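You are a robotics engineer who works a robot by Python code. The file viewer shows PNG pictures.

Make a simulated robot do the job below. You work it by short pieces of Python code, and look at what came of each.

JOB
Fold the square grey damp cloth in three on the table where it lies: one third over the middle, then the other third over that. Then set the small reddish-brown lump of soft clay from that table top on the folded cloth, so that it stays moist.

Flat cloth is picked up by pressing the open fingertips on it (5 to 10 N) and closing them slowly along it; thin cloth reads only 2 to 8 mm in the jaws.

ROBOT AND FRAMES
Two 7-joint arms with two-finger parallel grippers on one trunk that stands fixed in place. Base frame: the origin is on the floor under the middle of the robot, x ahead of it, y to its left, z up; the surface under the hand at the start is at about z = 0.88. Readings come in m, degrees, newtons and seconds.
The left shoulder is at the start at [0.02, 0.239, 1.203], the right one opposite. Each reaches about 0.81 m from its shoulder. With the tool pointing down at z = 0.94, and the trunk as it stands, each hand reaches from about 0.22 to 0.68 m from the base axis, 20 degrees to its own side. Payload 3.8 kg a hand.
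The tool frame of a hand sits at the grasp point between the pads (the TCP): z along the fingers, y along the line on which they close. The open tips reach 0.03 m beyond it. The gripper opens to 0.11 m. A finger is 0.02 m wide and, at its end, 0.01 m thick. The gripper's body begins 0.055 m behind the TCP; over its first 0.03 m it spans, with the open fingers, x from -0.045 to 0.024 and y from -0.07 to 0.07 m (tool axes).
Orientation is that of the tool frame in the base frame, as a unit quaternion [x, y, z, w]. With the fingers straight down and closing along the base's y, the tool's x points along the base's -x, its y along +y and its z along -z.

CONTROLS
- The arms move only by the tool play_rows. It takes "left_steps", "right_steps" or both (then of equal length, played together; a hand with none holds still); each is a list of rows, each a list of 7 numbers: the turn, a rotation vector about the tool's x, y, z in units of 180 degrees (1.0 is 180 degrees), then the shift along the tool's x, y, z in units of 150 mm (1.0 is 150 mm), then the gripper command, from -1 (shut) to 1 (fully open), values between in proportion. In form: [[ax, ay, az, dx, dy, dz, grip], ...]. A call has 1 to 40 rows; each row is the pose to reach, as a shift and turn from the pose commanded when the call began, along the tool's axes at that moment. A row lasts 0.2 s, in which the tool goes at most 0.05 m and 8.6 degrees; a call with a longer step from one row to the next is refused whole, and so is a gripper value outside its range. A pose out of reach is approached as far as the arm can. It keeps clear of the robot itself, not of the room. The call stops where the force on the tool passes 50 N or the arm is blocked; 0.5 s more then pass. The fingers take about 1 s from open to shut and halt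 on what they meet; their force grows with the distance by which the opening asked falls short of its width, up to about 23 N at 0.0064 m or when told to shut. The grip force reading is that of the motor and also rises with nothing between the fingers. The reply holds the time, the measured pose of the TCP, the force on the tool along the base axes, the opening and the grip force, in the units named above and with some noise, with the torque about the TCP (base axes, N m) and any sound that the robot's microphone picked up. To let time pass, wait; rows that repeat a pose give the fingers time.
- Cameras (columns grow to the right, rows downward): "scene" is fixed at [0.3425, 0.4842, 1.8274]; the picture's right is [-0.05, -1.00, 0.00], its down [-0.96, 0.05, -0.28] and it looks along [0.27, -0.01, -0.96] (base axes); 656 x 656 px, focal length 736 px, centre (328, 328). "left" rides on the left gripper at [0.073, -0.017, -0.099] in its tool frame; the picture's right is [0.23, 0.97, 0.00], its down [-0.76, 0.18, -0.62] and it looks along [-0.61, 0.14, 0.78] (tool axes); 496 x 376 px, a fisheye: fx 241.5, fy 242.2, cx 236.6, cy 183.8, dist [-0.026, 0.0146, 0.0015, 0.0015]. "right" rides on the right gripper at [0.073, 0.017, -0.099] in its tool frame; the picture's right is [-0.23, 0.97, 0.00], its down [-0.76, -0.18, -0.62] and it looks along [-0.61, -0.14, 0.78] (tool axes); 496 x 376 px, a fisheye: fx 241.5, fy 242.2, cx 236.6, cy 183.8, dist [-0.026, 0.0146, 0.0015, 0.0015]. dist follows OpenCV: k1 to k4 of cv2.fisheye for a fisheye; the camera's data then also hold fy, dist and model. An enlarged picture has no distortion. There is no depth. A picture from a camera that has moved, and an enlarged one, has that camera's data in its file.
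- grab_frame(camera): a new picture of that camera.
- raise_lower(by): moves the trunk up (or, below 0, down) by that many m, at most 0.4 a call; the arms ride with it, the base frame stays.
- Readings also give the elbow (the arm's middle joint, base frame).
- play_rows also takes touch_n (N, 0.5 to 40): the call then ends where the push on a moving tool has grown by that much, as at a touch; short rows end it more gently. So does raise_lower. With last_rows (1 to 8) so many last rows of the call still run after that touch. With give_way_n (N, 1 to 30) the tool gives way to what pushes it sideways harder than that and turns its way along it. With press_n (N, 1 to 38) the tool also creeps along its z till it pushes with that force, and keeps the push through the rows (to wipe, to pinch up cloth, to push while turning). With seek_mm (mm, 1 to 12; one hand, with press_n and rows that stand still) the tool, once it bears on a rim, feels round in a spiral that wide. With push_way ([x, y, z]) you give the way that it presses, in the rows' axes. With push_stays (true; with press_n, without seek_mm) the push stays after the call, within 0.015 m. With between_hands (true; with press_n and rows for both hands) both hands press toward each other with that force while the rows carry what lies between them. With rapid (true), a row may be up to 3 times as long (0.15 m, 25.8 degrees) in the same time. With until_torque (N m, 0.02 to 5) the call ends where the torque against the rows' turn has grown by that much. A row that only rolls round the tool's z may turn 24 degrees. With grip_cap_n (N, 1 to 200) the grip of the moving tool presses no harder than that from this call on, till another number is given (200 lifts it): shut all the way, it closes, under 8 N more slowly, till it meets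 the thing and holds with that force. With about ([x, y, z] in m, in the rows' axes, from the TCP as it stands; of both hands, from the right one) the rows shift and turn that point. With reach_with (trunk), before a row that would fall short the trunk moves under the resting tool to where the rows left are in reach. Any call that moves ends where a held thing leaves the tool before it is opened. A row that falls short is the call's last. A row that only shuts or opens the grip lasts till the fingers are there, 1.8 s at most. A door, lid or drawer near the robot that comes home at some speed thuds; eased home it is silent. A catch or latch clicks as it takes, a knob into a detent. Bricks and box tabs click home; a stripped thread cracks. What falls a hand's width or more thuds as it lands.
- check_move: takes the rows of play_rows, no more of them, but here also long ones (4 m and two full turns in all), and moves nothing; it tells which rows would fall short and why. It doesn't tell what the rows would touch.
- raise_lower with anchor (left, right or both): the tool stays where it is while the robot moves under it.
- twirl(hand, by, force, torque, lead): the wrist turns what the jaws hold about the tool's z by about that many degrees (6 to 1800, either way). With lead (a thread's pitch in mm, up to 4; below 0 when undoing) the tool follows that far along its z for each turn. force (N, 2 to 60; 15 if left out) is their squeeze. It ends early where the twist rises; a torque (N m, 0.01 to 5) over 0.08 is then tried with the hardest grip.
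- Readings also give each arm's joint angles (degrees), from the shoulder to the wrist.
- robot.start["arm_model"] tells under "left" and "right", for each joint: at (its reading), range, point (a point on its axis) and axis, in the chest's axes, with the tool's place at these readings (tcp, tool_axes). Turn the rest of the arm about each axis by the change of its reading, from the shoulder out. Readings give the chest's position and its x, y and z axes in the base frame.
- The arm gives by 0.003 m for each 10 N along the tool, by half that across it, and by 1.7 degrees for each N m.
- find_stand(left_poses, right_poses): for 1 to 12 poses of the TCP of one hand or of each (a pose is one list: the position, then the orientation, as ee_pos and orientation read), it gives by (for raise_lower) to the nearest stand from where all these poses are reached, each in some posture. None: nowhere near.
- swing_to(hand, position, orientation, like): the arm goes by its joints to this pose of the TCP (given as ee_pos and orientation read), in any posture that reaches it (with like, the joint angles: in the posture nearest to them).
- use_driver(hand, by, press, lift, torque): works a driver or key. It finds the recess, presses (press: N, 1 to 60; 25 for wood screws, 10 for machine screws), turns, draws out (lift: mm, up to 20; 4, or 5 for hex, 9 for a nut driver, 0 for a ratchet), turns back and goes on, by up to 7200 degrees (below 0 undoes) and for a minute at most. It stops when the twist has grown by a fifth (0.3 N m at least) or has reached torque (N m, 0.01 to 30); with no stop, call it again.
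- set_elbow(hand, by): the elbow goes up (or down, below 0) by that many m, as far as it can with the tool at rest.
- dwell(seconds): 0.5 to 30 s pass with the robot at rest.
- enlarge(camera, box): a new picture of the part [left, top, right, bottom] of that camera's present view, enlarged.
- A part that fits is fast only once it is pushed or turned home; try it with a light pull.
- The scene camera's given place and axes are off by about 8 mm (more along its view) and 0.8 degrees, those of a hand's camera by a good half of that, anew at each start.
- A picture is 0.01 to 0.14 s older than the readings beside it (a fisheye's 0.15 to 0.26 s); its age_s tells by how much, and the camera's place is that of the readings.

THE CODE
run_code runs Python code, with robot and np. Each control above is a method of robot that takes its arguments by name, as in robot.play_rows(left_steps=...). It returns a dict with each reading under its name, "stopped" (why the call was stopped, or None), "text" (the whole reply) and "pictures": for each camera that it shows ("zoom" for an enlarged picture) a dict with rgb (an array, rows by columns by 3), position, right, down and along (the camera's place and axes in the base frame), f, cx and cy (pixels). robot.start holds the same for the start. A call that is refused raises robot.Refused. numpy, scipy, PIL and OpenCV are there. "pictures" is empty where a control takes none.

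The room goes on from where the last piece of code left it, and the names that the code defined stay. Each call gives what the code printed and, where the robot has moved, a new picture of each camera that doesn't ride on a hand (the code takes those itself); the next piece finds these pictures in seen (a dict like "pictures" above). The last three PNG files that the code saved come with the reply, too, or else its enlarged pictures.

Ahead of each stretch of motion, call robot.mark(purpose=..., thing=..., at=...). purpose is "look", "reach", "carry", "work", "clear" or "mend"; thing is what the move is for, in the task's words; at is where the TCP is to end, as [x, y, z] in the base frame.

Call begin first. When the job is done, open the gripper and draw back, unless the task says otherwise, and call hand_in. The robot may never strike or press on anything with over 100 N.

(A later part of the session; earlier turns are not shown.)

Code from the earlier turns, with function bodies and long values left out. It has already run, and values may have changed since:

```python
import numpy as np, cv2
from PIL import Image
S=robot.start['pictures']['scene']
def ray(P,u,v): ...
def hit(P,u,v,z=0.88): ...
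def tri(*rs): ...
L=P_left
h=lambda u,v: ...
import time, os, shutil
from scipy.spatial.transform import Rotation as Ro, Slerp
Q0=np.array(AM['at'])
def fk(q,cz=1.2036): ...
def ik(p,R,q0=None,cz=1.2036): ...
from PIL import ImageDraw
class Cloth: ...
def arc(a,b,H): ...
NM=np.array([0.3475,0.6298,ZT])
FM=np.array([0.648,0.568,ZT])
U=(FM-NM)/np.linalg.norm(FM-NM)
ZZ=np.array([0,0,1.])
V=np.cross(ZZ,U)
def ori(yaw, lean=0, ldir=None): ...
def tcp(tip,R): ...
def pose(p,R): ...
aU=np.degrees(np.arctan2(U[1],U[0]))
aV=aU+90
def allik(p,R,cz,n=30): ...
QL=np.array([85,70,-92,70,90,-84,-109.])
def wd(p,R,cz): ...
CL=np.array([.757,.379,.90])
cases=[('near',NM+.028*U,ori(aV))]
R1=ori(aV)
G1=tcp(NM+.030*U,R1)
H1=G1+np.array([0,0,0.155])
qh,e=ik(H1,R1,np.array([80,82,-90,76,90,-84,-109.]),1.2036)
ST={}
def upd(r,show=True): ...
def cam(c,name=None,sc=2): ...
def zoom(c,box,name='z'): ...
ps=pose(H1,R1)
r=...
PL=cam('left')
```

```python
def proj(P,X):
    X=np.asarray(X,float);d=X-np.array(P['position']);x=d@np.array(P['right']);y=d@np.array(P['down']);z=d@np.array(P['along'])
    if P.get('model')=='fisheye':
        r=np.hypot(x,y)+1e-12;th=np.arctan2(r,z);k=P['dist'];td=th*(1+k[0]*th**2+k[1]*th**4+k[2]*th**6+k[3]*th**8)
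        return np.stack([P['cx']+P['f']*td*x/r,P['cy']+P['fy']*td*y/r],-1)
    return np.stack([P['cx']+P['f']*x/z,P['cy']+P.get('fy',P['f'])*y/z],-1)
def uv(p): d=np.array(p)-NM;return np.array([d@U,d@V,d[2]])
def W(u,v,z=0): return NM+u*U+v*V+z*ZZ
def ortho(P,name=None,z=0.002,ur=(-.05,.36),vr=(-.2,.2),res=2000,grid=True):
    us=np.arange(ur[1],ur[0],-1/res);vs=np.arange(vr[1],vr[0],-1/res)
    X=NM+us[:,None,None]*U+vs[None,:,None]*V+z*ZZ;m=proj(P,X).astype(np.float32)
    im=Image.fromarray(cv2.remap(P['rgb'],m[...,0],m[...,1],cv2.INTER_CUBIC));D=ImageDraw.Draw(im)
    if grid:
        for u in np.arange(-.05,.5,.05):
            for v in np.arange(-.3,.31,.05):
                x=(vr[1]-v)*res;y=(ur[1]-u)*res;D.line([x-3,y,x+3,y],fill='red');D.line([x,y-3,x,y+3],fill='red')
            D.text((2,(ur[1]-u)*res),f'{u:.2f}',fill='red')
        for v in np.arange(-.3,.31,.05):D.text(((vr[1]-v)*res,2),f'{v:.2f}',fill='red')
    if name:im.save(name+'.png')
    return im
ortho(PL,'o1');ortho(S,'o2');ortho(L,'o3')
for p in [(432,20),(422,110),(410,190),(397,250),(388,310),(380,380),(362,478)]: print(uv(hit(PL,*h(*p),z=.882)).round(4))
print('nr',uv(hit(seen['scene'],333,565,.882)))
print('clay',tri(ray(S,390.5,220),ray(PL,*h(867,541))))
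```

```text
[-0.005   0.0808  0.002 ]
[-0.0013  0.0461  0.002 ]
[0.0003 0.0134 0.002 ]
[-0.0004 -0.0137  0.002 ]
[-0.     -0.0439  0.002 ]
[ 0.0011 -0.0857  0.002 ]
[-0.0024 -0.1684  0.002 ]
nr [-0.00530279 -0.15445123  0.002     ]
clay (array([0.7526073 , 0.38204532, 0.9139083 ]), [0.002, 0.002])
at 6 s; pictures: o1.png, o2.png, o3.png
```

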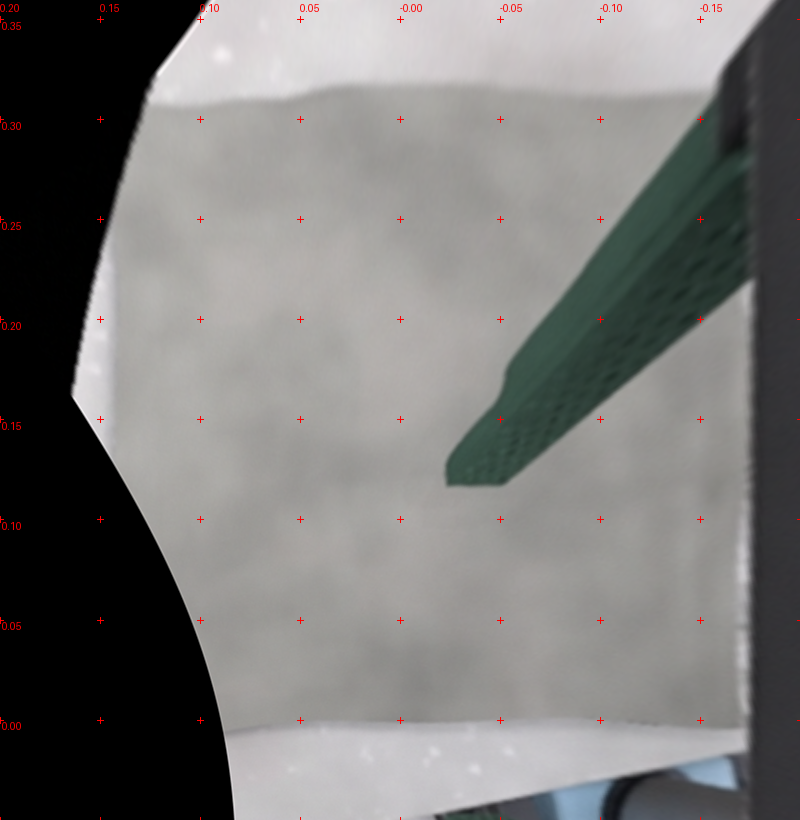

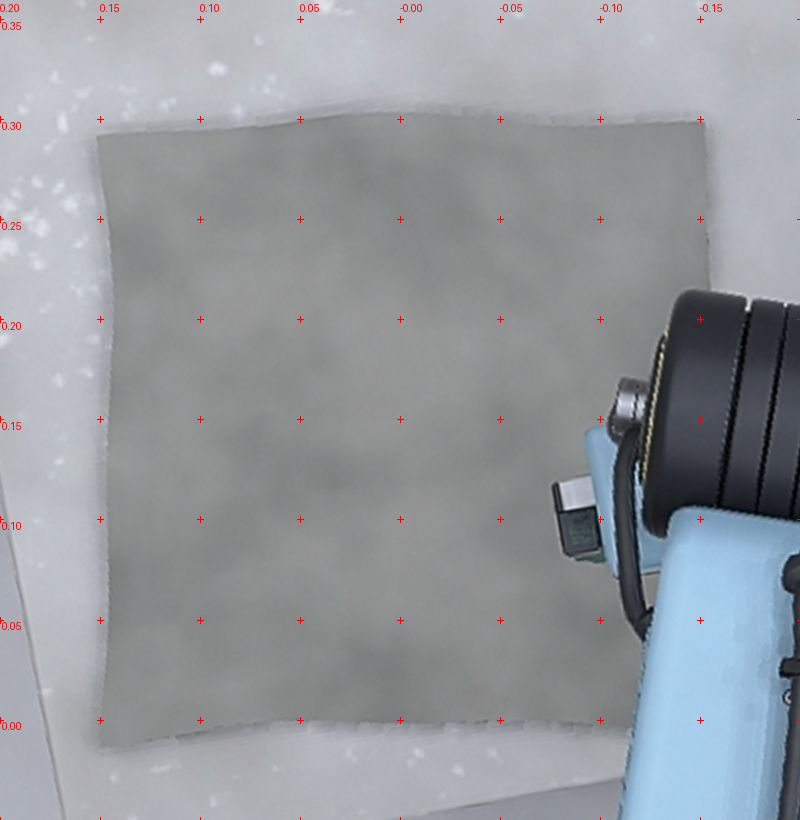

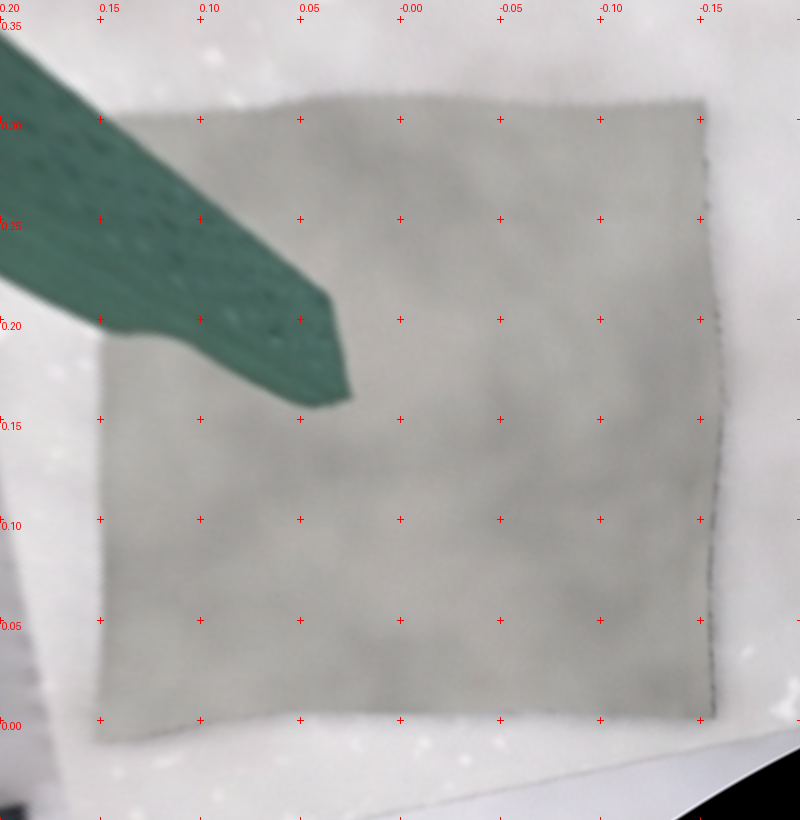

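```python
def cur(): return np.array(ST['left_ee_pos']),Ro.from_quat(ST['left_orientation']).as_matrix()
def G(w): return float(np.clip(2*w/0.11-1,-1,1))
def rows(lst,base=None):
    p0,R0_=cur() if base is None else base
    return [list(map(float,np.r_[Ro.from_matrix(R0_.T@R).as_rotvec()/np.pi,R0_.T@(np.array(p)-p0)/0.15,g])) for p,R,g in lst]
def interp(a,b,n,ease=True):
    sl=Slerp([0,1],Ro.from_matrix([a[1],b[1]]));out=[]
    for k in range(1,n+1):
        t=k/n;s=(1-np.cos(np.pi*t))/2 if ease else t
        out.append((np.array(a[0])+(np.array(b[0])-a[0])*s,sl(s).as_matrix(),a[2]+(b[2]-a[2])*s))
    return out
p,R=cur();tgt=W(.030,-.002,0.03+0.017)
r=upd(robot.play_rows(left_steps=rows(interp((p,R,1),(tgt,R1,G(.046)),5))))
p,R=cur()
r=upd(robot.play_rows(left_steps=rows(interp((tgt,R1,G(.046)),(tgt-0.026*ZZ,R1,G(.046)),9,False)),touch_n=3));print(r['text'][:300])
PL2=cam('left')
```

```text
t 7.4 stop None pos [0.3764, 0.6218, 0.926] q [0.776, 0.631, -0.001, 0.001] F [0.1, -1.2, 1.2] T [0.02, 0.01, -0.02] gap 0.0464 gf 0.1 
  J [54.5, 81.7, -46.3, 76.7, 83.4, -97.2, -109.1] chest [0.0006, 0.0008, 1.1041] R [0.4174, 0.0643, 0.9778]
t 9.2 stop stopped in row 7 (left hand): the force on the tool changed by as much as was asked; the commanded pose now lies on the row's line, as far along as the tool got pos [0.3764, 0.6191, 0.9146] q [0.776, 0.631, 0.003, -0.002] F [-0.4, 0.7, 1.7] T [-0.02, 0.0, 0.0] gap 0.0464 gf 0.1 
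  J [52.9, 81.9, -46.8, 77.2, 83.4, -95.0, -108.7] chest [0.0005, 0.0006, 1.104] R [0.4173, 0.0642, 0.9778]
time_s: 9.2
left_ee_pos: [0.3764, 0.6191, 0.9146]
left_orientation: [0.776, 0.631, 0.003, -0.002]
left_contact_force: [-0.4, 0.7, 1.7]
left_wrist_torque: [-0.02, 0.0, 0.0]
left_finger_gap: 0.0464
left_grasp_force: 0.1
left_joint angles: [52.9, 81.9, -46.8, 77.2, 83.4, -95.0, -108.7]
left_elbow: [0.0
at 9 s; pictures: scene, left.png
```

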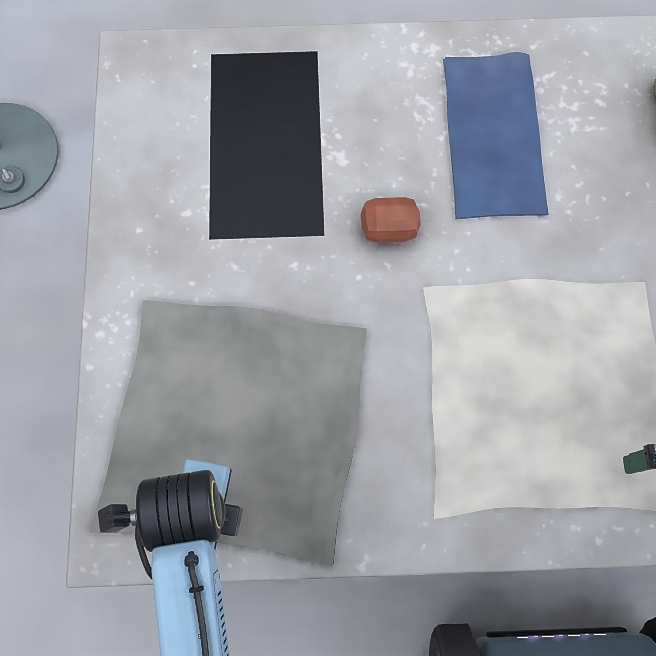

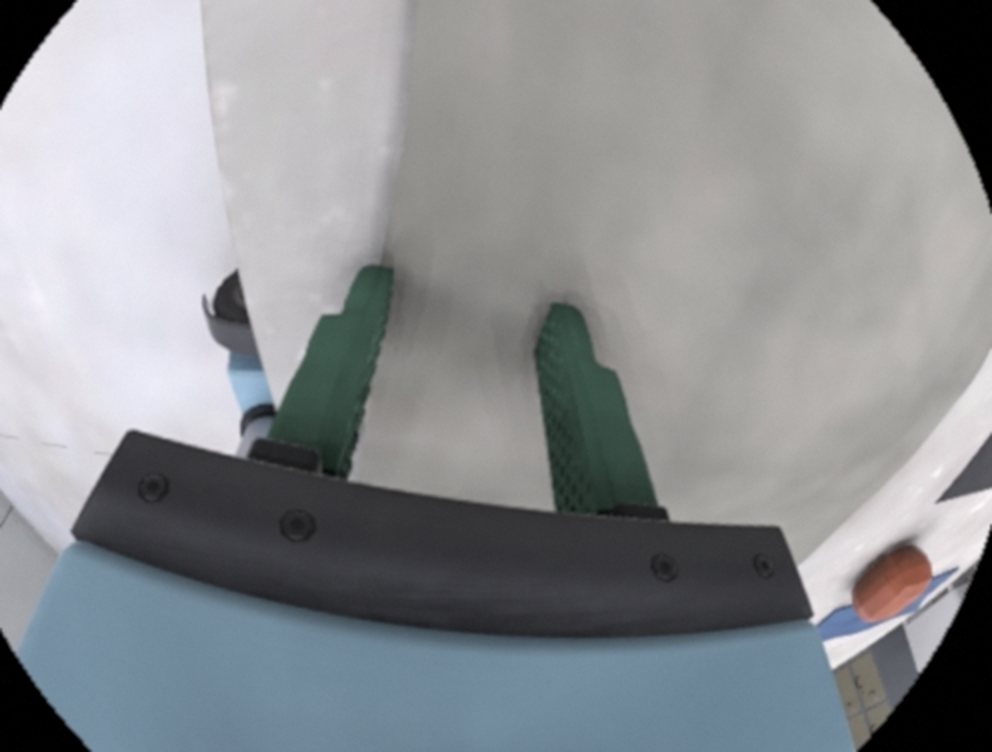

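```python
Zq=zoom('left',[170,90,310,230],'z');print(uv(cur()[0]))
for p in [(408,60),(402,130),(394,200),(387,250)]: print(uv(hit(PL2,*h(*p),z=.885)).round(4))
for p in [(393,269),(534,352),(552,305)]: print('tip',uv(hit(PL2,*h(*p),z=.885)).round(4))
```

```text
[ 0.03046299 -0.004659    0.0346    ]
[-0.0008  0.0644  0.005 ]
[0.0013 0.0454 0.005 ]
[0.0025 0.0252 0.005 ]
[0.0028 0.0096 0.005 ]
tip [0.0055 0.0037 0.005 ]
tip [ 0.055  -0.0163  0.005 ]
tip [0.0553 0.0023 0.005 ]
at 9 s; pictures: z.png
```

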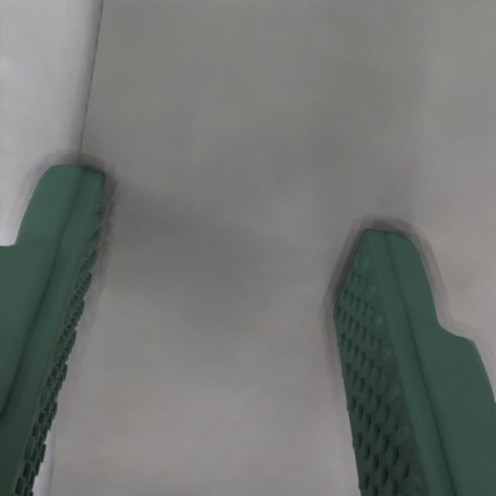

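```python
robot.mark(purpose='work',thing='pinch up the near edge of the grey damp cloth',at=list(map(float,cur()[0]+.021*U)))
n=11;rw=[[0,0,0,0,0,0,G(.046)]]*3
for k in range(1,n+1):
    w=.046*(1-k/n);rw.append([0,0,0,0,min(.021,(.046-w)/2)/.15,0,G(w)])
rw.append([0,0,0,0,.021/.15,0,-1])
r=upd(robot.play_rows(left_steps=rw,press_n=7));print(uv(cur()[0]))
PL3=cam('left');Zq=zoom('left',[170,90,310,230],'z');ortho(zoom('scene',[50,260,400,610],'zs'),'o1',z=.005);os.remove('zs.png')
```

```text
t 12.9 stop None pos [0.395, 0.6171, 0.9141] q [0.773, 0.634, 0.0, -0.002] F [-1.8, -0.2, 6.2] T [-0.06, 0.0, -0.03] gap 0.0044 gf 23.3 
  J [55.6, 77.3, -46.2, 72.9, 80.0, -97.4, -109.2] chest [0.0001, 0.0003, 1.1041] R [0.4159, 0.0628, 0.9779]
[ 0.04908458 -0.00287119  0.0341    ]
at 13 s; pictures: scene, left.png, z.png, o1.png
```

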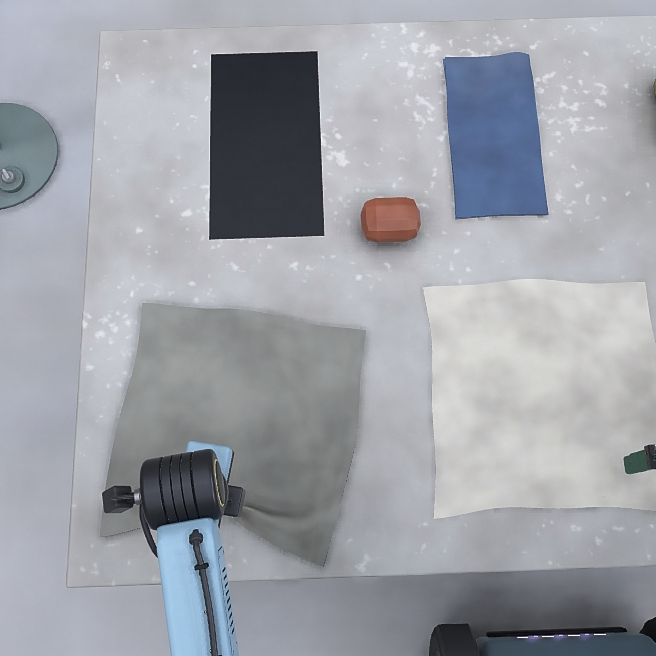

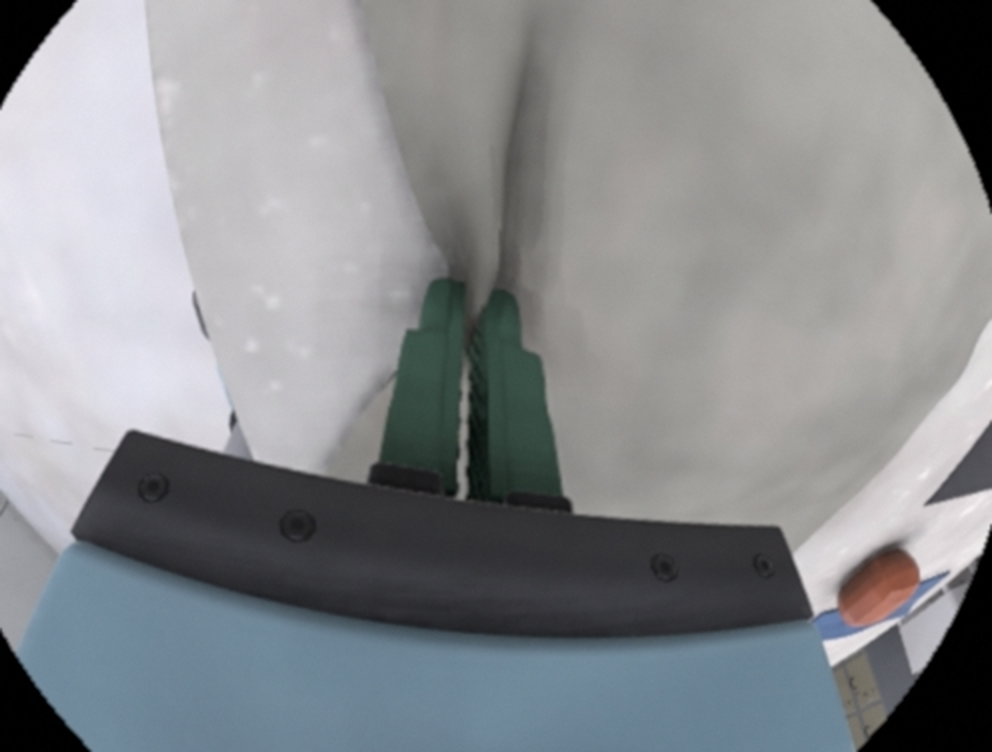

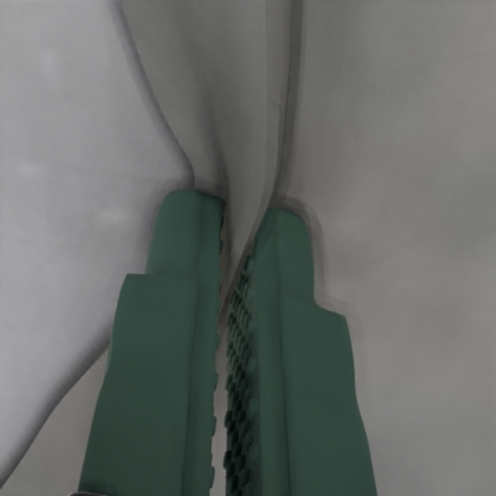

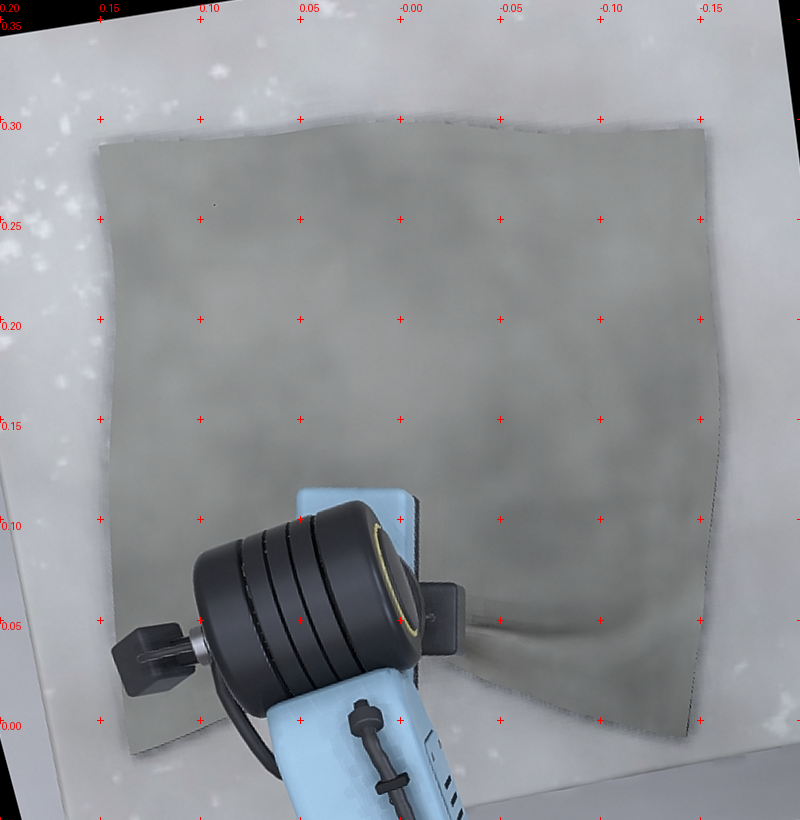

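```python
src='''
import numpy as np, scipy.sparse as sp, copy
from scipy.spatial import cKDTree
from scipy.spatial.transform import Rotation as Ro
from PIL import Image, ImageDraw
class C2:
    def __init__(s,N=25,Lg=0.01,Ls=1.0,mu=0.6,muc=0.6,L=0.303,th=0.0025,damp=5.):
        s.N=N;h=L/(N-1);s.h=h;s.mu=mu;s.muc=muc;s.th=th;s.Ls=Ls;s.damp=damp;s.L=L
        I,J=np.meshgrid(range(N),range(N),indexing='ij');s.x=np.c_[I.ravel()*h,J.ravel()*h-L/2,np.zeros(N*N)];s.x0=s.x.copy();s.v=0*s.x
        id=lambda i,j:i*N+j
        T=[]
        for i in range(N-1):
            for j in range(N-1):
                a,b,c,d=id(i,j),id(i+1,j),id(i+1,j+1),id(i,j+1)
                T+=[[a,b,c],[a,c,d]] if (i+j)%2 else [[a,b,d],[b,c,d]]
        s.T=np.array(T)
        # isotropic quadratic bending on the grid
        D2=sp.diags([1,-2,1],[0,1,2],shape=(N-2,N));D1=sp.diags([-1,1],[0,1],shape=(N-1,N));E=sp.eye(N)
        A=sp.kron(D2,E);B=sp.kron(E,D2);C=sp.kron(D1,D1)
        s.Q=sp.csr_matrix((A.T@A+B.T@B+2*C.T@C)*9.81*Lg**3/h**4)
        s.pairs=np.zeros((0,2),int);s.sg=np.zeros(0);s.k=0
    def normals(s,x):
        X=x.reshape(s.N,s.N,3);n=np.cross(np.gradient(X,axis=0),np.gradient(X,axis=1)).reshape(-1,3)
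        return n/(np.linalg.norm(n,axis=1)[:,None]+1e-12)
    def broad(s):
        s.n=s.normals(s.x)
        P=cKDTree(s.x).query_pairs(1.05*s.h,output_type='ndarray')
        P=P[np.linalg.norm(s.x0[P[:,0]]-s.x0[P[:,1]],axis=1)>1.9*s.h]
        dot=(s.n[P[:,0]]*s.n[P[:,1]]).sum(1);P=P[np.abs(dot)>.3];dot=dot[np.abs(dot)>.3]
        m=s.n[P[:,0]]+np.sign(dot)[:,None]*s.n[P[:,1]];m/=np.linalg.norm(m,axis=1)[:,None]
        sg=np.sign(((s.x[P[:,0]]-s.x[P[:,1]])*m).sum(1))
        key=P[:,0]*10000+P[:,1];old=s.pairs[:,0]*10000+s.pairs[:,1]
        _,a,b=np.intersect1d(key,old,return_indices=True);sg[a]=s.sg[b]
        s.pairs=P;s.sg=sg;s.m=m*sg[:,None]
    def run(s,pin=None,path=None,T=1.,dt=1e-3,col=True):
        N=s.N;h=s.h;w=np.ones(N*N)
        if pin is not None:w[pin]=0
        Wg=w.reshape(N,N);S=slice
        G=[]
        for par in (0,1):
            G+=[((S(par,N-1,2),S(None)),(S(par+1,N,2),S(None)),h,0.),((S(None),S(par,N-1,2)),(S(None),S(par+1,N,2)),h,0.)]
        al=h*h/(9.81*s.Ls)/dt**2
        for par in (0,1):
            G+=[((S(par,N-1,2),S(0,N-1)),(S(par+1,N,2),S(1,N)),h*2**.5,al),((S(par,N-1,2),S(1,N)),(S(par+1,N,2),S(0,N-1)),h*2**.5,al)]
        G=[(a,b,l,(Wg[a]/np.maximum(Wg[a]+Wg[b]+al,1e-9))[...,None],(Wg[b]/np.maximum(Wg[a]+Wg[b]+al,1e-9))[...,None]) for a,b,l,al in G]
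        n=int(T/dt)
        for k in range(n):
            a=-(s.Q@s.x);a[:,2]-=9.81
            s.v=(s.v+a*dt)*(1-s.damp*dt);p=s.x+s.v*dt
            if pin is not None:p[pin]=path((k+1)/n)
            Pg=p.reshape(N,N,3)
            for a,b,l,wa,wb in G:
                d=Pg[b]-Pg[a];d*=(1-l/np.sqrt(np.einsum('ijk,ijk->ij',d,d)))[...,None];Pg[a]+=d*wa;Pg[b]-=d*wb
            if col:
                if k%8==0:s.broad()
                if len(s.pairs):
                    i,j=s.pairs.T;d=p[i]-p[j];dn=(d*s.m).sum(1);pen=s.th-dn;ok=(pen>0)&((d*d).sum(1)-dn*dn<(.75*h)**2)
                    if ok.any():
                        i=i[ok];j=j[ok];m=s.m[ok];pen=np.minimum(pen[ok],3e-4)*.25
                        r=(p[i]-s.x[i])-(p[j]-s.x[j]);r-=m*(r*m).sum(1)[:,None];rn=np.linalg.norm(r,axis=1)+1e-12
                        c=m*pen[:,None]-r*np.minimum(.25,s.muc*pen/rn)[:,None]
                        for q in range(3):p[:,q]+=(np.bincount(i,c[:,q],N*N)-np.bincount(j,c[:,q],N*N))*w
            pen=np.maximum(-p[:,2],0)*w;p[:,2]+=pen
            d=p[:,:2]-s.x[:,:2];dn=np.sqrt((d*d).sum(1))+1e-12;p[:,:2]-=d*np.minimum(1,s.mu*pen/dn)[:,None]
            s.v=(p-s.x)/dt;s.x=p
    def img(s,W=300,txt=''):
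        im=Image.new('RGB',(W,W),'white');D=ImageDraw.Draw(im);f=lambda p:(W*(1-(p[1]+.18)/.36),W*(1-(p[0]+.03)/.36))
        X=s.x[s.T];n=np.cross(X[:,1]-X[:,0],X[:,2]-X[:,0]);n/=np.linalg.norm(n,axis=1)[:,None]
        for k in np.argsort(X[:,:,2].mean(1)):
            g=int(90+130*abs(n[k,2])+25*n[k,0]*np.sign(n[k,2]))
            D.polygon([f(p) for p in X[k]],fill=(g,g,g) if n[k,2]>0 else (g,g*2//3,60))
        Xg=s.x.reshape(s.N,s.N,3)
        for e,c in ((Xg[0],'red'),(Xg[-1],'purple'),(Xg[:,0],'green'),(Xg[:,-1],'green')):D.line([f(p) for p in e],fill=c)
        for xx in (s.L/3,2*s.L/3):D.line([f((xx,-.18)),f((xx,.18))],fill='blue')
        D.text((2,2),txt,fill='black');return im
    def pinch0(s,w=.046):
        N=s.N;c=N//2;k=int(round((w+.004)/s.h));js=[c-1,c,c+1] if s.h<.014 else [c]
        s.pin=np.array([j for j in js]+[k*N+j for j in js]);a=s.x[s.pin].copy();b=a.copy();b[:len(js),0]=k*s.h-.005
        for i in range(1,k):s.x[i*N+np.array(js),2]+=.001
        s.run(s.pin,lambda t:a+(b-a)*t,1.5)
        s.pin=np.array([i*N+j for i in range(k+1) for j in js])
'''
open('c2.py','w').write(src)
import importlib,sys
sys.path.insert(0,os.getcwd())
import c2;importlib.reload(c2)
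t0=time.time();sheet=Image.new('RGB',(1200,900),'white');CS={}
for a_,Lg in enumerate((.005,.009,.014)):
    for b_,Ls in enumerate((.03,.2,1.,5.)):
        c=c2.C2(25,Lg,Ls);c.pinch0();CS[Lg,Ls]=c;sheet.paste(c.img(txt=f'{Lg} {Ls}'),(300*b_,300*a_))
        print(Lg,Ls,(c.x[[0,2,5,7,10],:2]*1000).round(0).tolist(),(c.x[[100,200],1]*1000).round(0),(c.x[-1,0]*1000).round(0))
sheet.save('sim.png');print(time.time()-t0)
```

```text
0.005 0.03 [[8.0, -130.0], [8.0, -105.0], [10.0, -66.0], [13.0, -41.0], [33.0, -12.0]] [-150. -151.] 303.0
0.005 0.2 [[2.0, -134.0], [3.0, -109.0], [6.0, -70.0], [10.0, -43.0], [33.0, -14.0]] [-150. -151.] 303.0
0.005 1.0 [[-2.0, -138.0], [0.0, -112.0], [4.0, -72.0], [8.0, -45.0], [31.0, -14.0]] [-149. -151.] 303.0
0.005 5.0 [[-2.0, -145.0], [-1.0, -120.0], [2.0, -80.0], [6.0, -52.0], [30.0, -18.0]] [-149. -152.] 303.0
0.009 0.03 [[7.0, -131.0], [8.0, -106.0], [10.0, -67.0], [13.0, -42.0], [33.0, -12.0]] [-150. -151.] 303.0
0.009 0.2 [[2.0, -134.0], [3.0, -109.0], [6.0, -70.0], [10.0, -43.0], [33.0, -14.0]] [-150. -151.] 303.0
0.009 1.0 [[-2.0, -138.0], [0.0, -112.0], [4.0, -72.0], [8.0, -45.0], [31.0, -14.0]] [-149. -151.] 303.0
0.009 5.0 [[-2.0, -145.0], [-1.0, -120.0], [2.0, -80.0], [6.0, -52.0], [30.0, -18.0]] [-149. -152.] 303.0
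0.014 0.03 [[8.0, -130.0], [8.0, -105.0], [10.0, -66.0], [13.0, -40.0], [33.0, -12.0]] [-151. -151.] 303.0
0.014 0.2 [[2.0, -135.0], [3.0, -109.0], [6.0, -70.0], [10.0, -43.0], [33.0, -14.0]] [-150. -151.] 303.0
0.014 1.0 [[-2.0, -138.0], [0.0, -112.0], [4.0, -72.0], [8.0, -45.0], [31.0, -14.0]] [-149. -151.] 303.0
0.014 5.0 [[-2.0, -145.0], [-1.0, -120.0], [2.0, -80.0], [6.0, -52.0], [30.0, -18.0]] [-149. -152.] 303.0
6.020323276519775
at 13 s; pictures: sim.png
```

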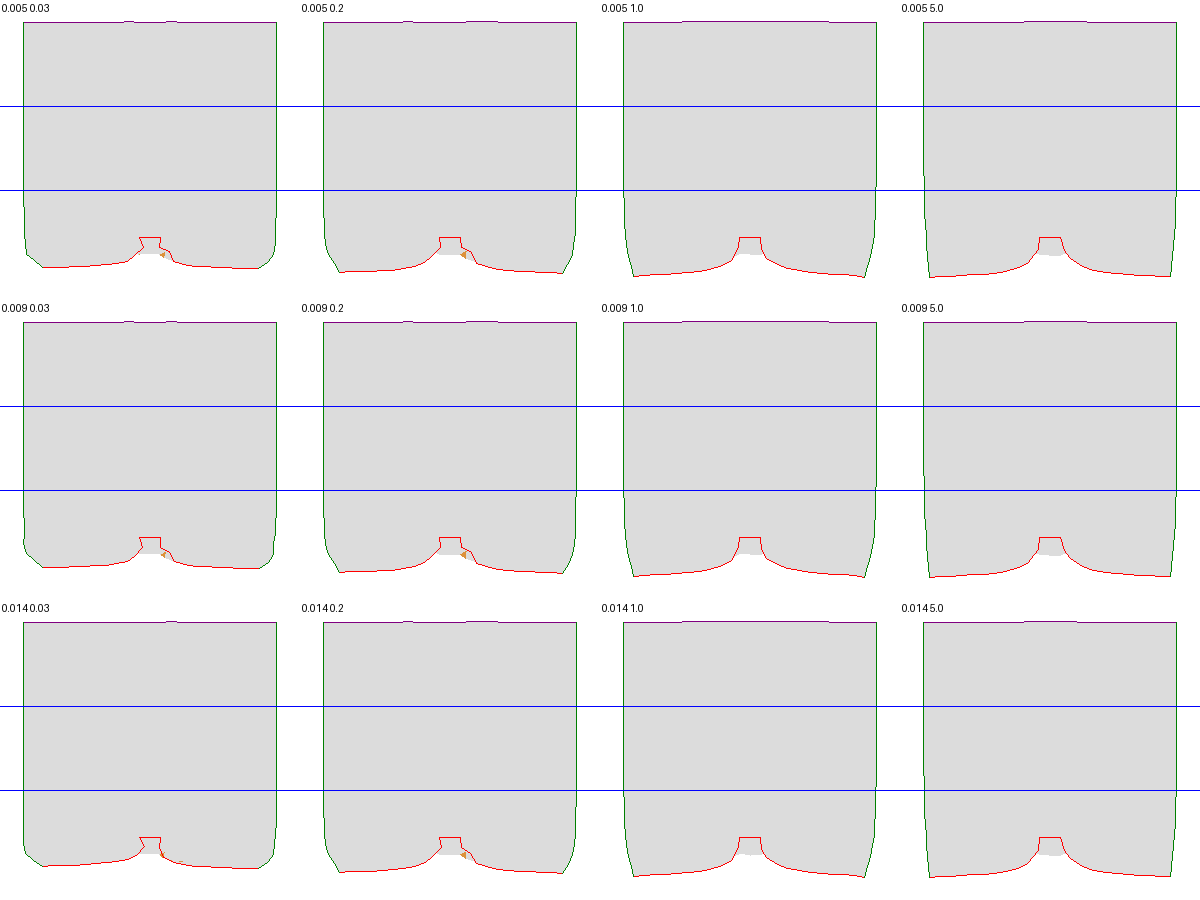

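```python
src=src[:src.index('    def pinch0')]+'''    def pinch0(s,w=.046,jc=None):
        N=s.N;c=N//2 if jc is None else jc;k=int(round((w+.004)/s.h));js=[c-1,c,c+1] if s.h<.014 else [c]
        s.pin=np.array([i*N+j for i in range(k+1) for j in js]);a=s.x[s.pin].copy();l=k*s.h;sa=a[:,0]
        def path(t):
            g=l+(.005-l)*t;p=a.copy();p[:,0]=l-g*(1-sa/l);p[:,2]=np.sqrt(max(l*l-g*g,0))*np.minimum(sa,l-sa)/l;return p
        s.run(s.pin,path,1.5)
'''
open('c2.py','w').write(src);importlib.reload(c2)
t0=time.time();sheet=Image.new('RGB',(1200,900),'white');CS={}
for a_,Lg in enumerate((.005,.009,.014)):
    for b_,Ls in enumerate((.2,1.,5.,30.)):
        c=c2.C2(25,Lg,Ls);c.pinch0();CS[Lg,Ls]=c;sheet.paste(c.img(txt=f'{Lg} {Ls}'),(300*b_,300*a_))
        print(Lg,Ls,(c.x[[0,2,5,7,10],:2]*1000).round(0).tolist(),(c.x[[100,200],1]*1000).round(0),(c.x[-1,0]*1000).round(0))
sheet.save('sim.png');print(time.time()-t0)
Zq=zoom('scene',[230,470,350,590],'z')
```

```text
Traceback (most recent call last):
  File "code15", line 9, in <module>
    open('c2.py','w').write(src);importlib.reload(c2)
                                 ~~~~~~~~~~~~~~~~^^^^
ImportError: module c2 not in sys.modules
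at 13 s; pictures: none, as the robot has not moved
```

```python
exec(src)
t0=time.time();sheet=Image.new('RGB',(1200,900),'white');CS={}
for a_,Lg in enumerate((.005,.009,.014)):
    for b_,Ls in enumerate((.2,1.,5.,30.)):
        c=C2(25,Lg,Ls);c.pinch0();CS[Lg,Ls]=c;sheet.paste(c.img(txt=f'{Lg} {Ls}'),(300*b_,300*a_))
        print(Lg,Ls,(c.x[[0,2,5,7,10],:2]*1000).round(0).tolist(),(c.x[[100,200],1]*1000).round(0),(c.x[-1,0]*1000).round(0))
sheet.save('sim.png');print(time.time()-t0)
Zq=zoom('scene',[230,470,350,590],'z')
```

```text
0.005 0.2 [[0.0, -141.0], [2.0, -116.0], [11.0, -79.0], [19.0, -55.0], [36.0, -21.0]] [-151. -151.] 303.0
0.005 1.0 [[-0.0, -143.0], [6.0, -118.0], [16.0, -81.0], [23.0, -57.0], [37.0, -22.0]] [-151. -152.] 303.0
0.005 5.0 [[0.0, -143.0], [7.0, -119.0], [18.0, -82.0], [25.0, -58.0], [37.0, -22.0]] [-151. -151.] 303.0
0.005 30.0 [[1.0, -143.0], [7.0, -119.0], [18.0, -83.0], [26.0, -58.0], [37.0, -22.0]] [-151. -151.] 303.0
0.009 0.2 [[0.0, -141.0], [1.0, -116.0], [9.0, -78.0], [17.0, -54.0], [36.0, -22.0]] [-151. -151.] 303.0
0.009 1.0 [[-0.0, -143.0], [5.0, -118.0], [14.0, -81.0], [22.0, -57.0], [38.0, -23.0]] [-151. -152.] 303.0
0.009 5.0 [[-0.0, -143.0], [6.0, -119.0], [16.0, -82.0], [24.0, -58.0], [37.0, -22.0]] [-151. -151.] 303.0
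0.009 30.0 [[0.0, -143.0], [6.0, -118.0], [15.0, -81.0], [22.0, -56.0], [37.0, -22.0]] [-151. -151.] 303.0
0.014 0.2 [[0.0, -140.0], [1.0, -115.0], [5.0, -77.0], [14.0, -53.0], [37.0, -22.0]] [-151. -151.] 303.0
0.014 1.0 [[-1.0, -143.0], [2.0, -117.0], [10.0, -80.0], [19.0, -56.0], [38.0, -23.0]] [-151. -152.] 303.0
0.014 5.0 [[-1.0, -143.0], [3.0, -118.0], [12.0, -81.0], [21.0, -57.0], [38.0, -23.0]] [-151. -151.] 303.0
0.014 30.0 [[-1.0, -143.0], [4.0, -118.0], [13.0, -81.0], [21.0, -57.0], [38.0, -23.0]] [-151. -151.] 303.0
4.85990047454834
at 13 s; pictures: sim.png, z.png
```

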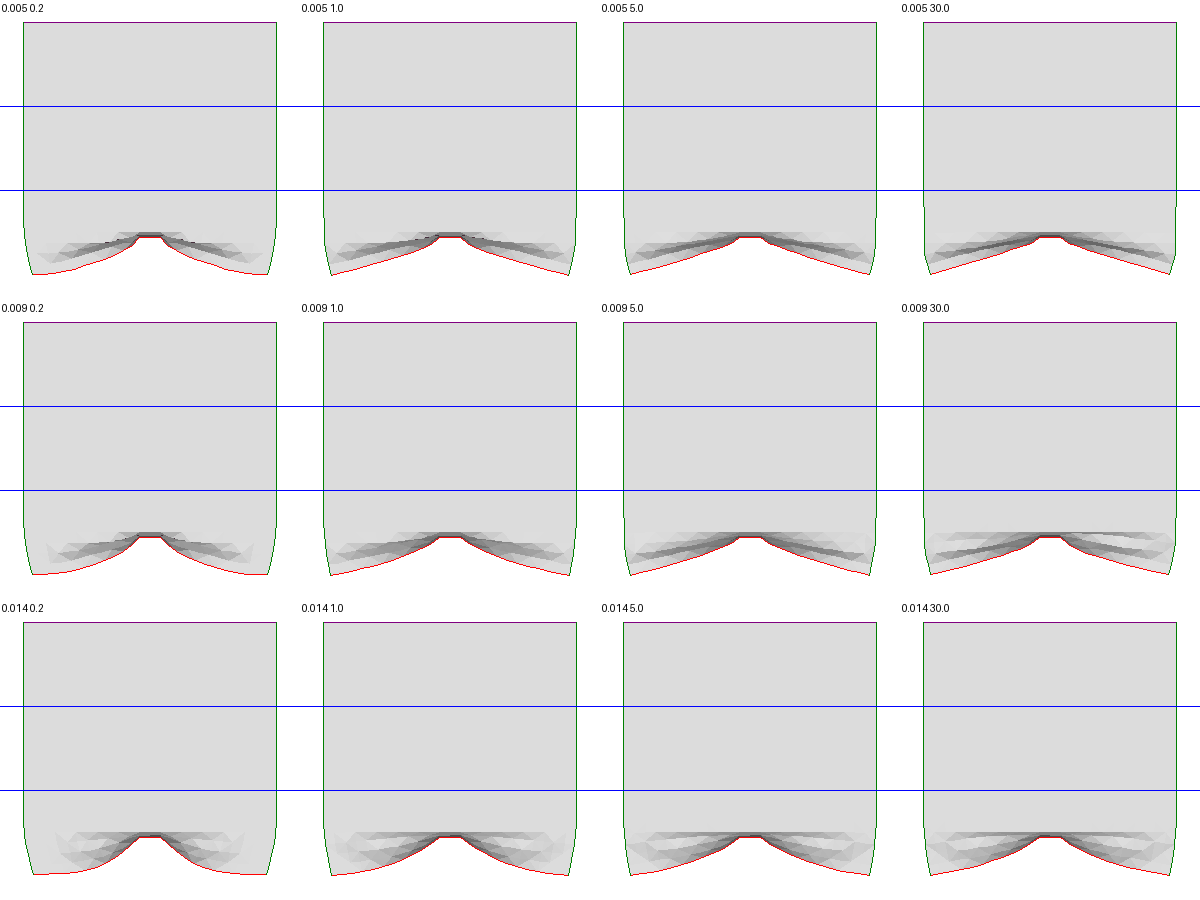

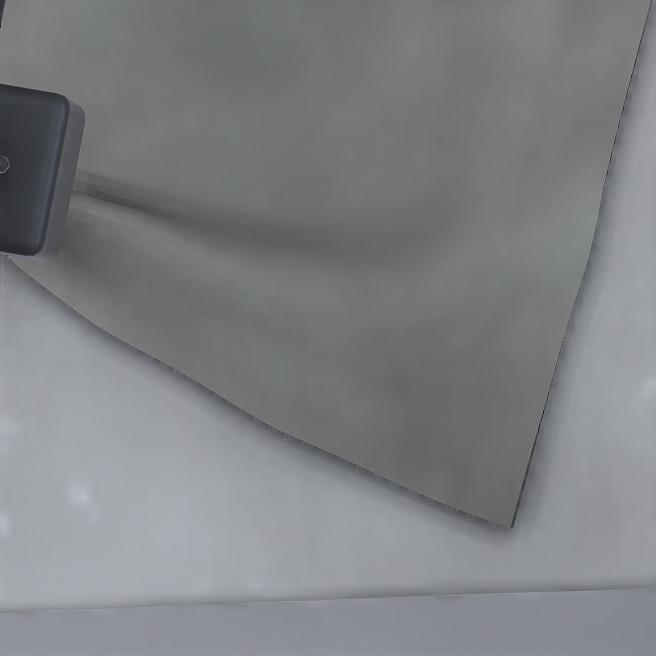

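```python
import copy
from scipy.interpolate import PchipInterpolator as PC
def carry(c,wps,T=2.5,org=None):
    # wps: (u,v,z,pitch deg about v, [yaw]) of the fingertip point
    a=c.x[c.pin].copy();o=np.array([a[:,0].mean(),a[:,1].mean(),0]) if org is None else org
    w=np.array([[o[0],o[1],0,0,0]]+[list(x)+[0]*(5-len(x)) for x in wps],float)
    d=np.r_[0,np.cumsum(np.linalg.norm(np.diff(w*[1,1,1,.0007,.0007],axis=0),axis=1)+1e-4)];f=PC(d/d[-1],w)
    ts=np.linspace(0,1,2001);Y=f(ts);Rm=(Ro.from_euler('z',Y[:,4:5],degrees=True)*Ro.from_euler('y',Y[:,3:4],degrees=True)).as_matrix()
    def path(t):
        k=int(t*2000);return (a-o)@Rm[k].T+Y[k,:3]
    c.run(c.pin,path,T)
def err(c,first=True):
    x=c.x0.copy();m=x[:,0]<c.L/3;x[m,0]=2*c.L/3-x[m,0];e=np.linalg.norm((c.x-x)[:,:2],axis=1);return e[m].mean()*1000,e[m].max()*1000,e[~m].mean()*1000
t0=time.time();sheet=Image.new('RGB',(1500,900),'white');OUT={}
paths={'low':[(.065,0,.035,0),(.10,0,.05,0),(.14,0,.035,0),(.155,0,.012,0)],
       'over':[(.065,0,.04,0),(.10,0,.06,0),(.16,0,.05,0),(.18,0,.012,0)],
       'high':[(.06,0,.06,0),(.10,0,.13,0),(.15,0,.11,0),(.18,0,.06,0),(.18,0,.012,0)],
       'vhigh':[(.06,0,.06,0),(.12,0,.18,0),(.17,0,.16,0),(.20,0,.08,0),(.19,0,.012,0)],
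       'tilt':[(.065,0,.035,10),(.10,0,.05,30),(.14,0,.035,60),(.155,0,.012,70)]}
for a_,key in enumerate([(.009,1.),(.014,1.),(.014,5.)]):
    for b_,(n,wp) in enumerate(paths.items()):
        c=copy.deepcopy(CS[key]);carry(c,wp);c.run(T=.8);OUT[key,n]=c;sheet.paste(c.img(txt=f'{key} {n} {np.round(err(c))}'),(300*b_,300*a_))
sheet.save('sim.png');print(time.time()-t0)
```

```text
16.396960973739624
at 13 s; pictures: sim.png
```

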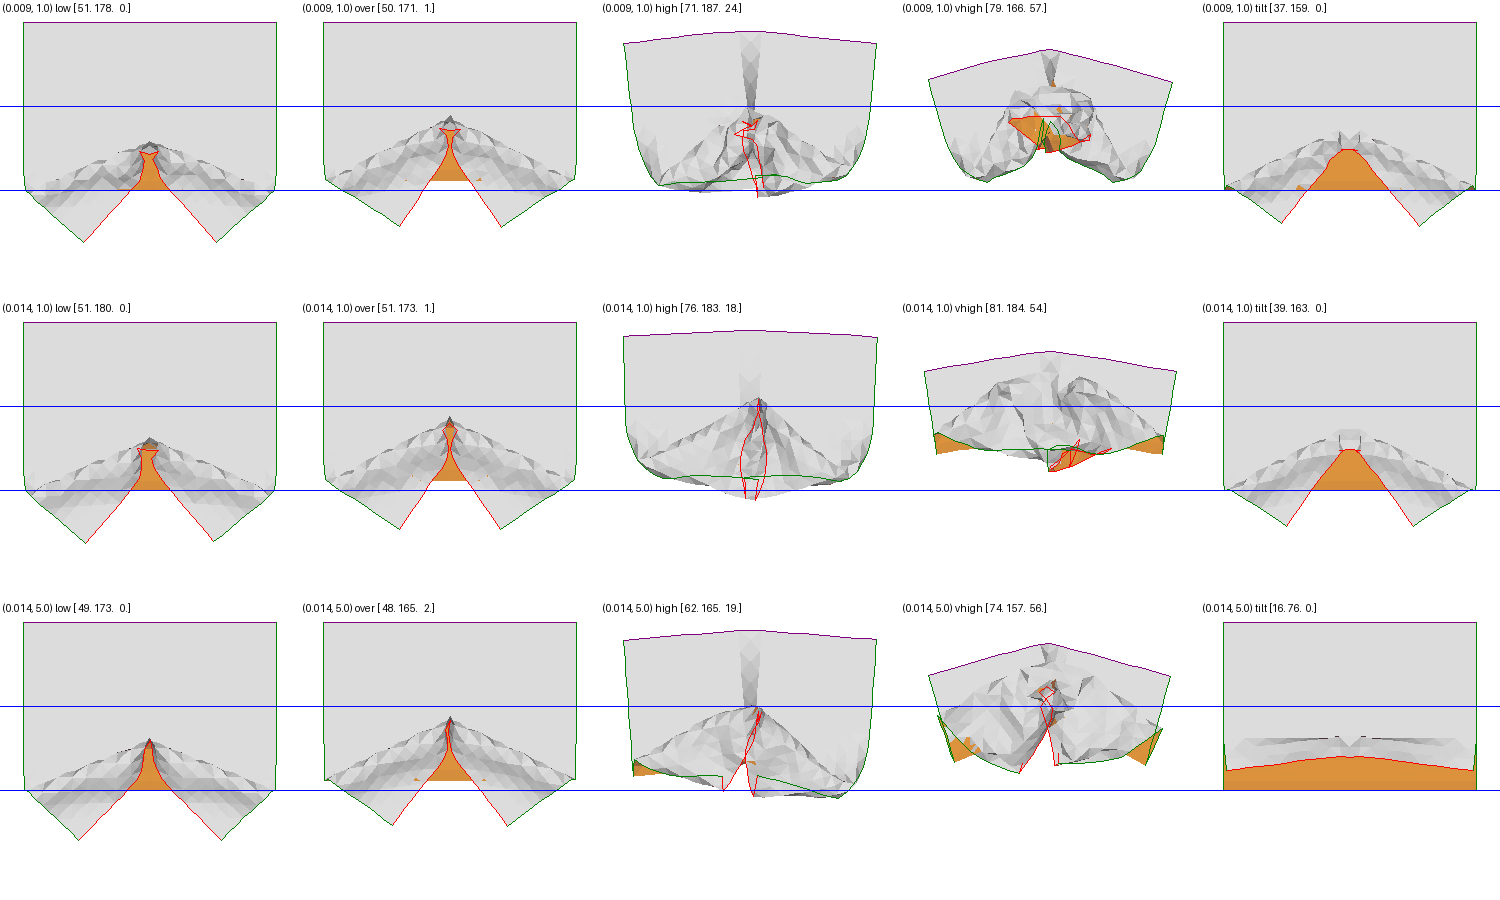

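```python
def pinch(c,ctr,ang,w,bias=0.,near=None,rad=.06):
    # ctr (u,v); ang: closing direction (deg in uv); bias: shift of the centre while closing, in half openings
    d=np.array([np.cos(np.radians(ang)),np.sin(np.radians(ang))]);e=np.array([-d[1],d[0]])
    r=c.x[:,:2]-ctr;s=r@d;t=r@e;m=(np.abs(t)<.0095)&(np.abs(s)<w/2+.006)
    if near is not None:m&=np.linalg.norm(c.x0-c.x0[near],axis=1)<rad
    c.pin=np.where(m)[0];a=c.x[c.pin].copy();s=s[m];t=t[m];l=w/2;z0=a[:,2].min()
    def path(k):
        g=l+(.0025-l)*k;sc=np.clip(s,-l,l);p=a.copy()
        p[:,:2]=ctr+(sc*g/l+(s-sc)+bias*(l-g))[:,None]*d+t[:,None]*e;p[:,2]=a[:,2]+(z0-a[:,2])*k+np.sqrt(max(l*l-g*g,0))*(l-np.abs(sc))/l;return p
    c.run(c.pin,path,.7);return np.r_[ctr+bias*(l-.0025)*d,z0]
def carry2(c,o,end,H,rv=(0,0,0),T=2.,side=(0,0)):
    a=c.x[c.pin].copy();end=np.array(end,float);ts=np.linspace(0,1,1001);s=(1-np.cos(np.pi*ts))/2
    Y=o+(end-o)*s[:,None]+np.sin(np.pi*ts)[:,None]*np.r_[side,H];Rm=Ro.from_rotvec(s[:,None]*np.radians(rv)).as_matrix()
    c.run(c.pin,lambda t:(a-o)@Rm[int(t*1000)].T+Y[int(t*1000)],T)
def corner(c,side,tilt,mode='across',w=.03,H=.05,over=0.,ins=.022):
    N=c.N;k=0 if side<0 else N-1;k2=k+3*N+(3 if side<0 else -3)
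    dg=c.x[k2,:2]-c.x[k,:2];dg/=np.linalg.norm(dg);ang=np.degrees(np.arctan2(dg[1],dg[0]))
    ctr=c.x[k,:2]+dg*ins
    o=pinch(c,ctr,ang+(90 if mode=='across' else 0),w,0,k)
    tg=np.array([2*c.L/3,side*c.L/2])+(over-ins-.005)*np.array([.707,side*.707]);d=tg-o[:2];d/=np.linalg.norm(d)
    carry2(c,o,np.r_[tg,.012],H,np.array([-d[1],d[0],0])*tilt);c.run(T=.6)
t0=time.time();sheet=Image.new('RGB',(1800,900),'white')
for a_,key in enumerate([(.009,1.),(.014,1.),(.014,5.)]):
    b_=0
    for mode in ('across','along'):
        c=copy.deepcopy(OUT[key,'low'])
        for side,tilt in ((-1,80 if mode=='across' else 40),(1,15 if mode=='across' else -30)):
            corner(c,side,tilt,mode);sheet.paste(c.img(txt=f'{key} {mode} {np.round(err(c))}'),(300*b_,300*a_));b_+=1
    c=C2(25,*key)
    for side,tilt in ((-1,80),(1,15)):
        corner(c,side,tilt);sheet.paste(c.img(txt=f'{key} corners {np.round(err(c))}'),(300*b_,300*a_));b_+=1
sheet.save('sim.png');print(time.time()-t0)
```

```text
22.73110818862915
at 13 s; pictures: sim.png
```

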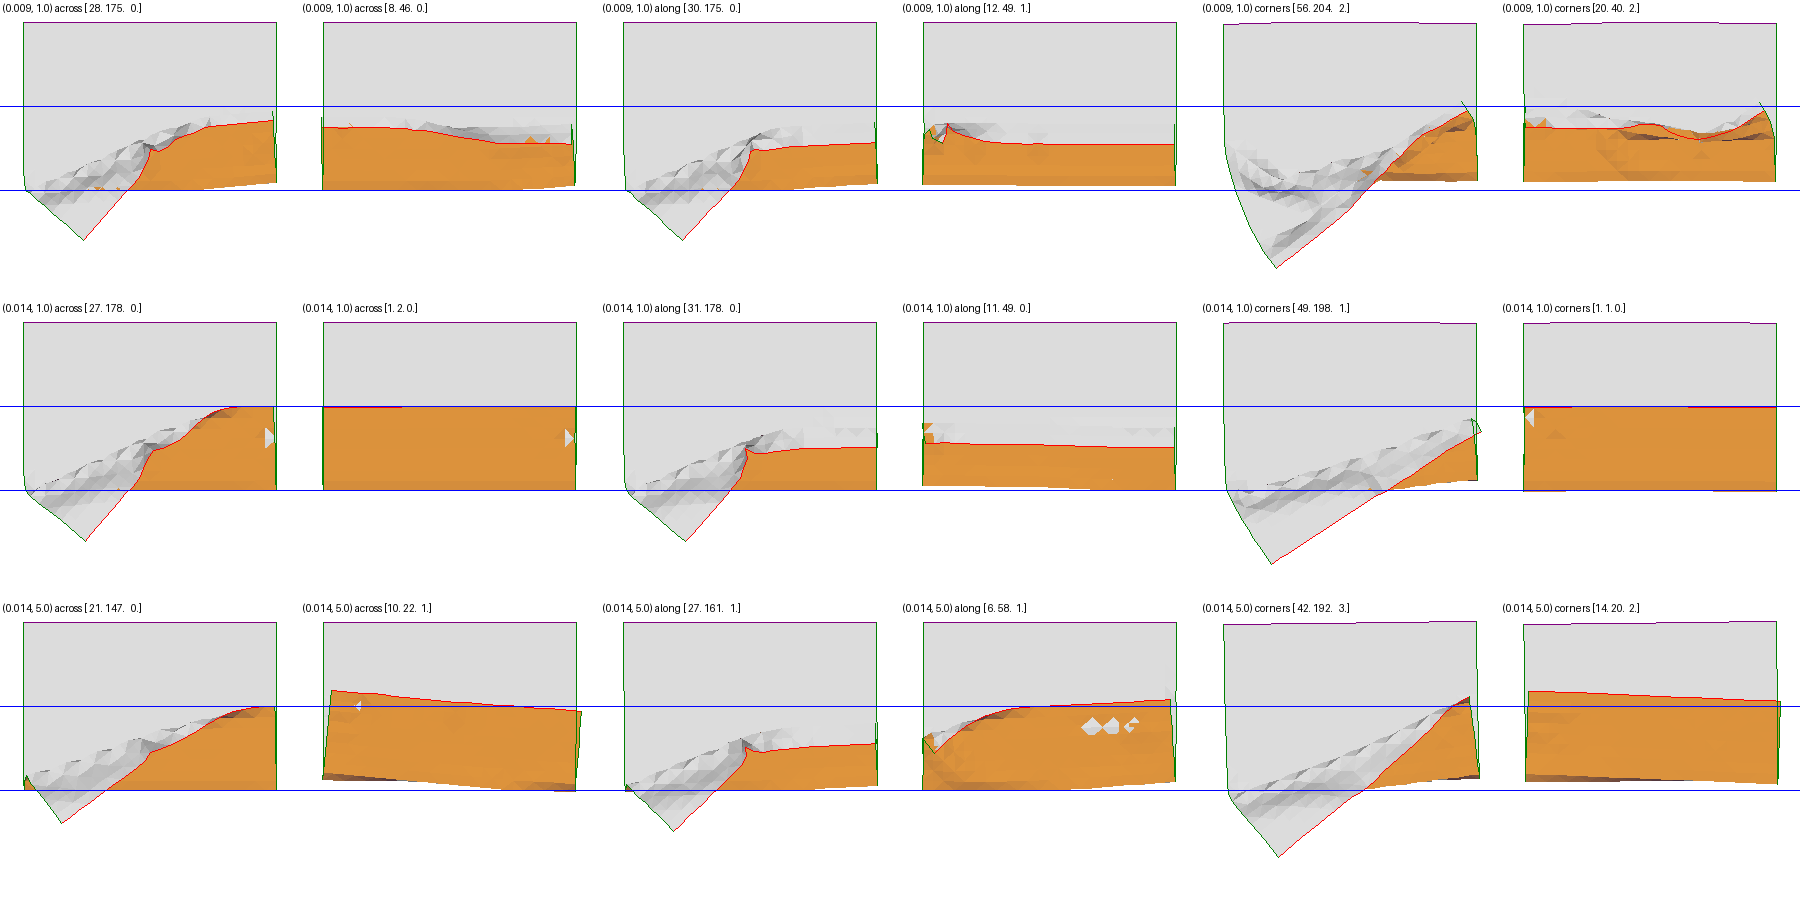

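```python
ZC=0.0045  # cloth top above ZT as felt by the tips
def spline(wps,n,ease=True):
    # wps: list of (tip point, R, grip); returns n TCP poses
    Pp=np.array([w[0] for w in wps]);Rs=Ro.from_matrix([w[1] for w in wps]);rv=(Rs*Rs[0].inv()).as_rotvec()
    Y=np.c_[Pp,rv,[w[2] for w in wps]]
    d=np.r_[0,np.cumsum(np.maximum(np.linalg.norm(np.diff(Pp,axis=0),axis=1),0.25*(Rs[1:]*Rs[:-1].inv()).magnitude())+1e-4)];f=PC(d/d[-1],Y);out=[]
    for k in range(1,n+1):
        t=k/n;s=t-0.6*np.sin(2*np.pi*t)/(2*np.pi) if ease else t;y=f(s);R=(Ro.from_rotvec(y[3:6])*Rs[0]).as_matrix();out.append((tcp(y[:3],R),R,float(np.clip(y[6],-1,1))))
    return out
def tip(): p,R=cur();return p+0.03*R[:,2]
p,R=cur()
wps=[(tip(),R,-1),(W(.060,-.003,ZC+.03),R1,-1),(W(.098,-.003,ZC+.048),R1,-1),(W(.137,-.003,ZC+.035),R1,-1),(W(.153,-.003,ZC+.012),R1,-1)]
pl=spline(wps,12);rw=rows(pl,(p-0.0015*ZZ,R))
print(robot.check_move(left_steps=rw)['text'])
```

```text
every row is in reach
at 13 s; pictures: scene
```

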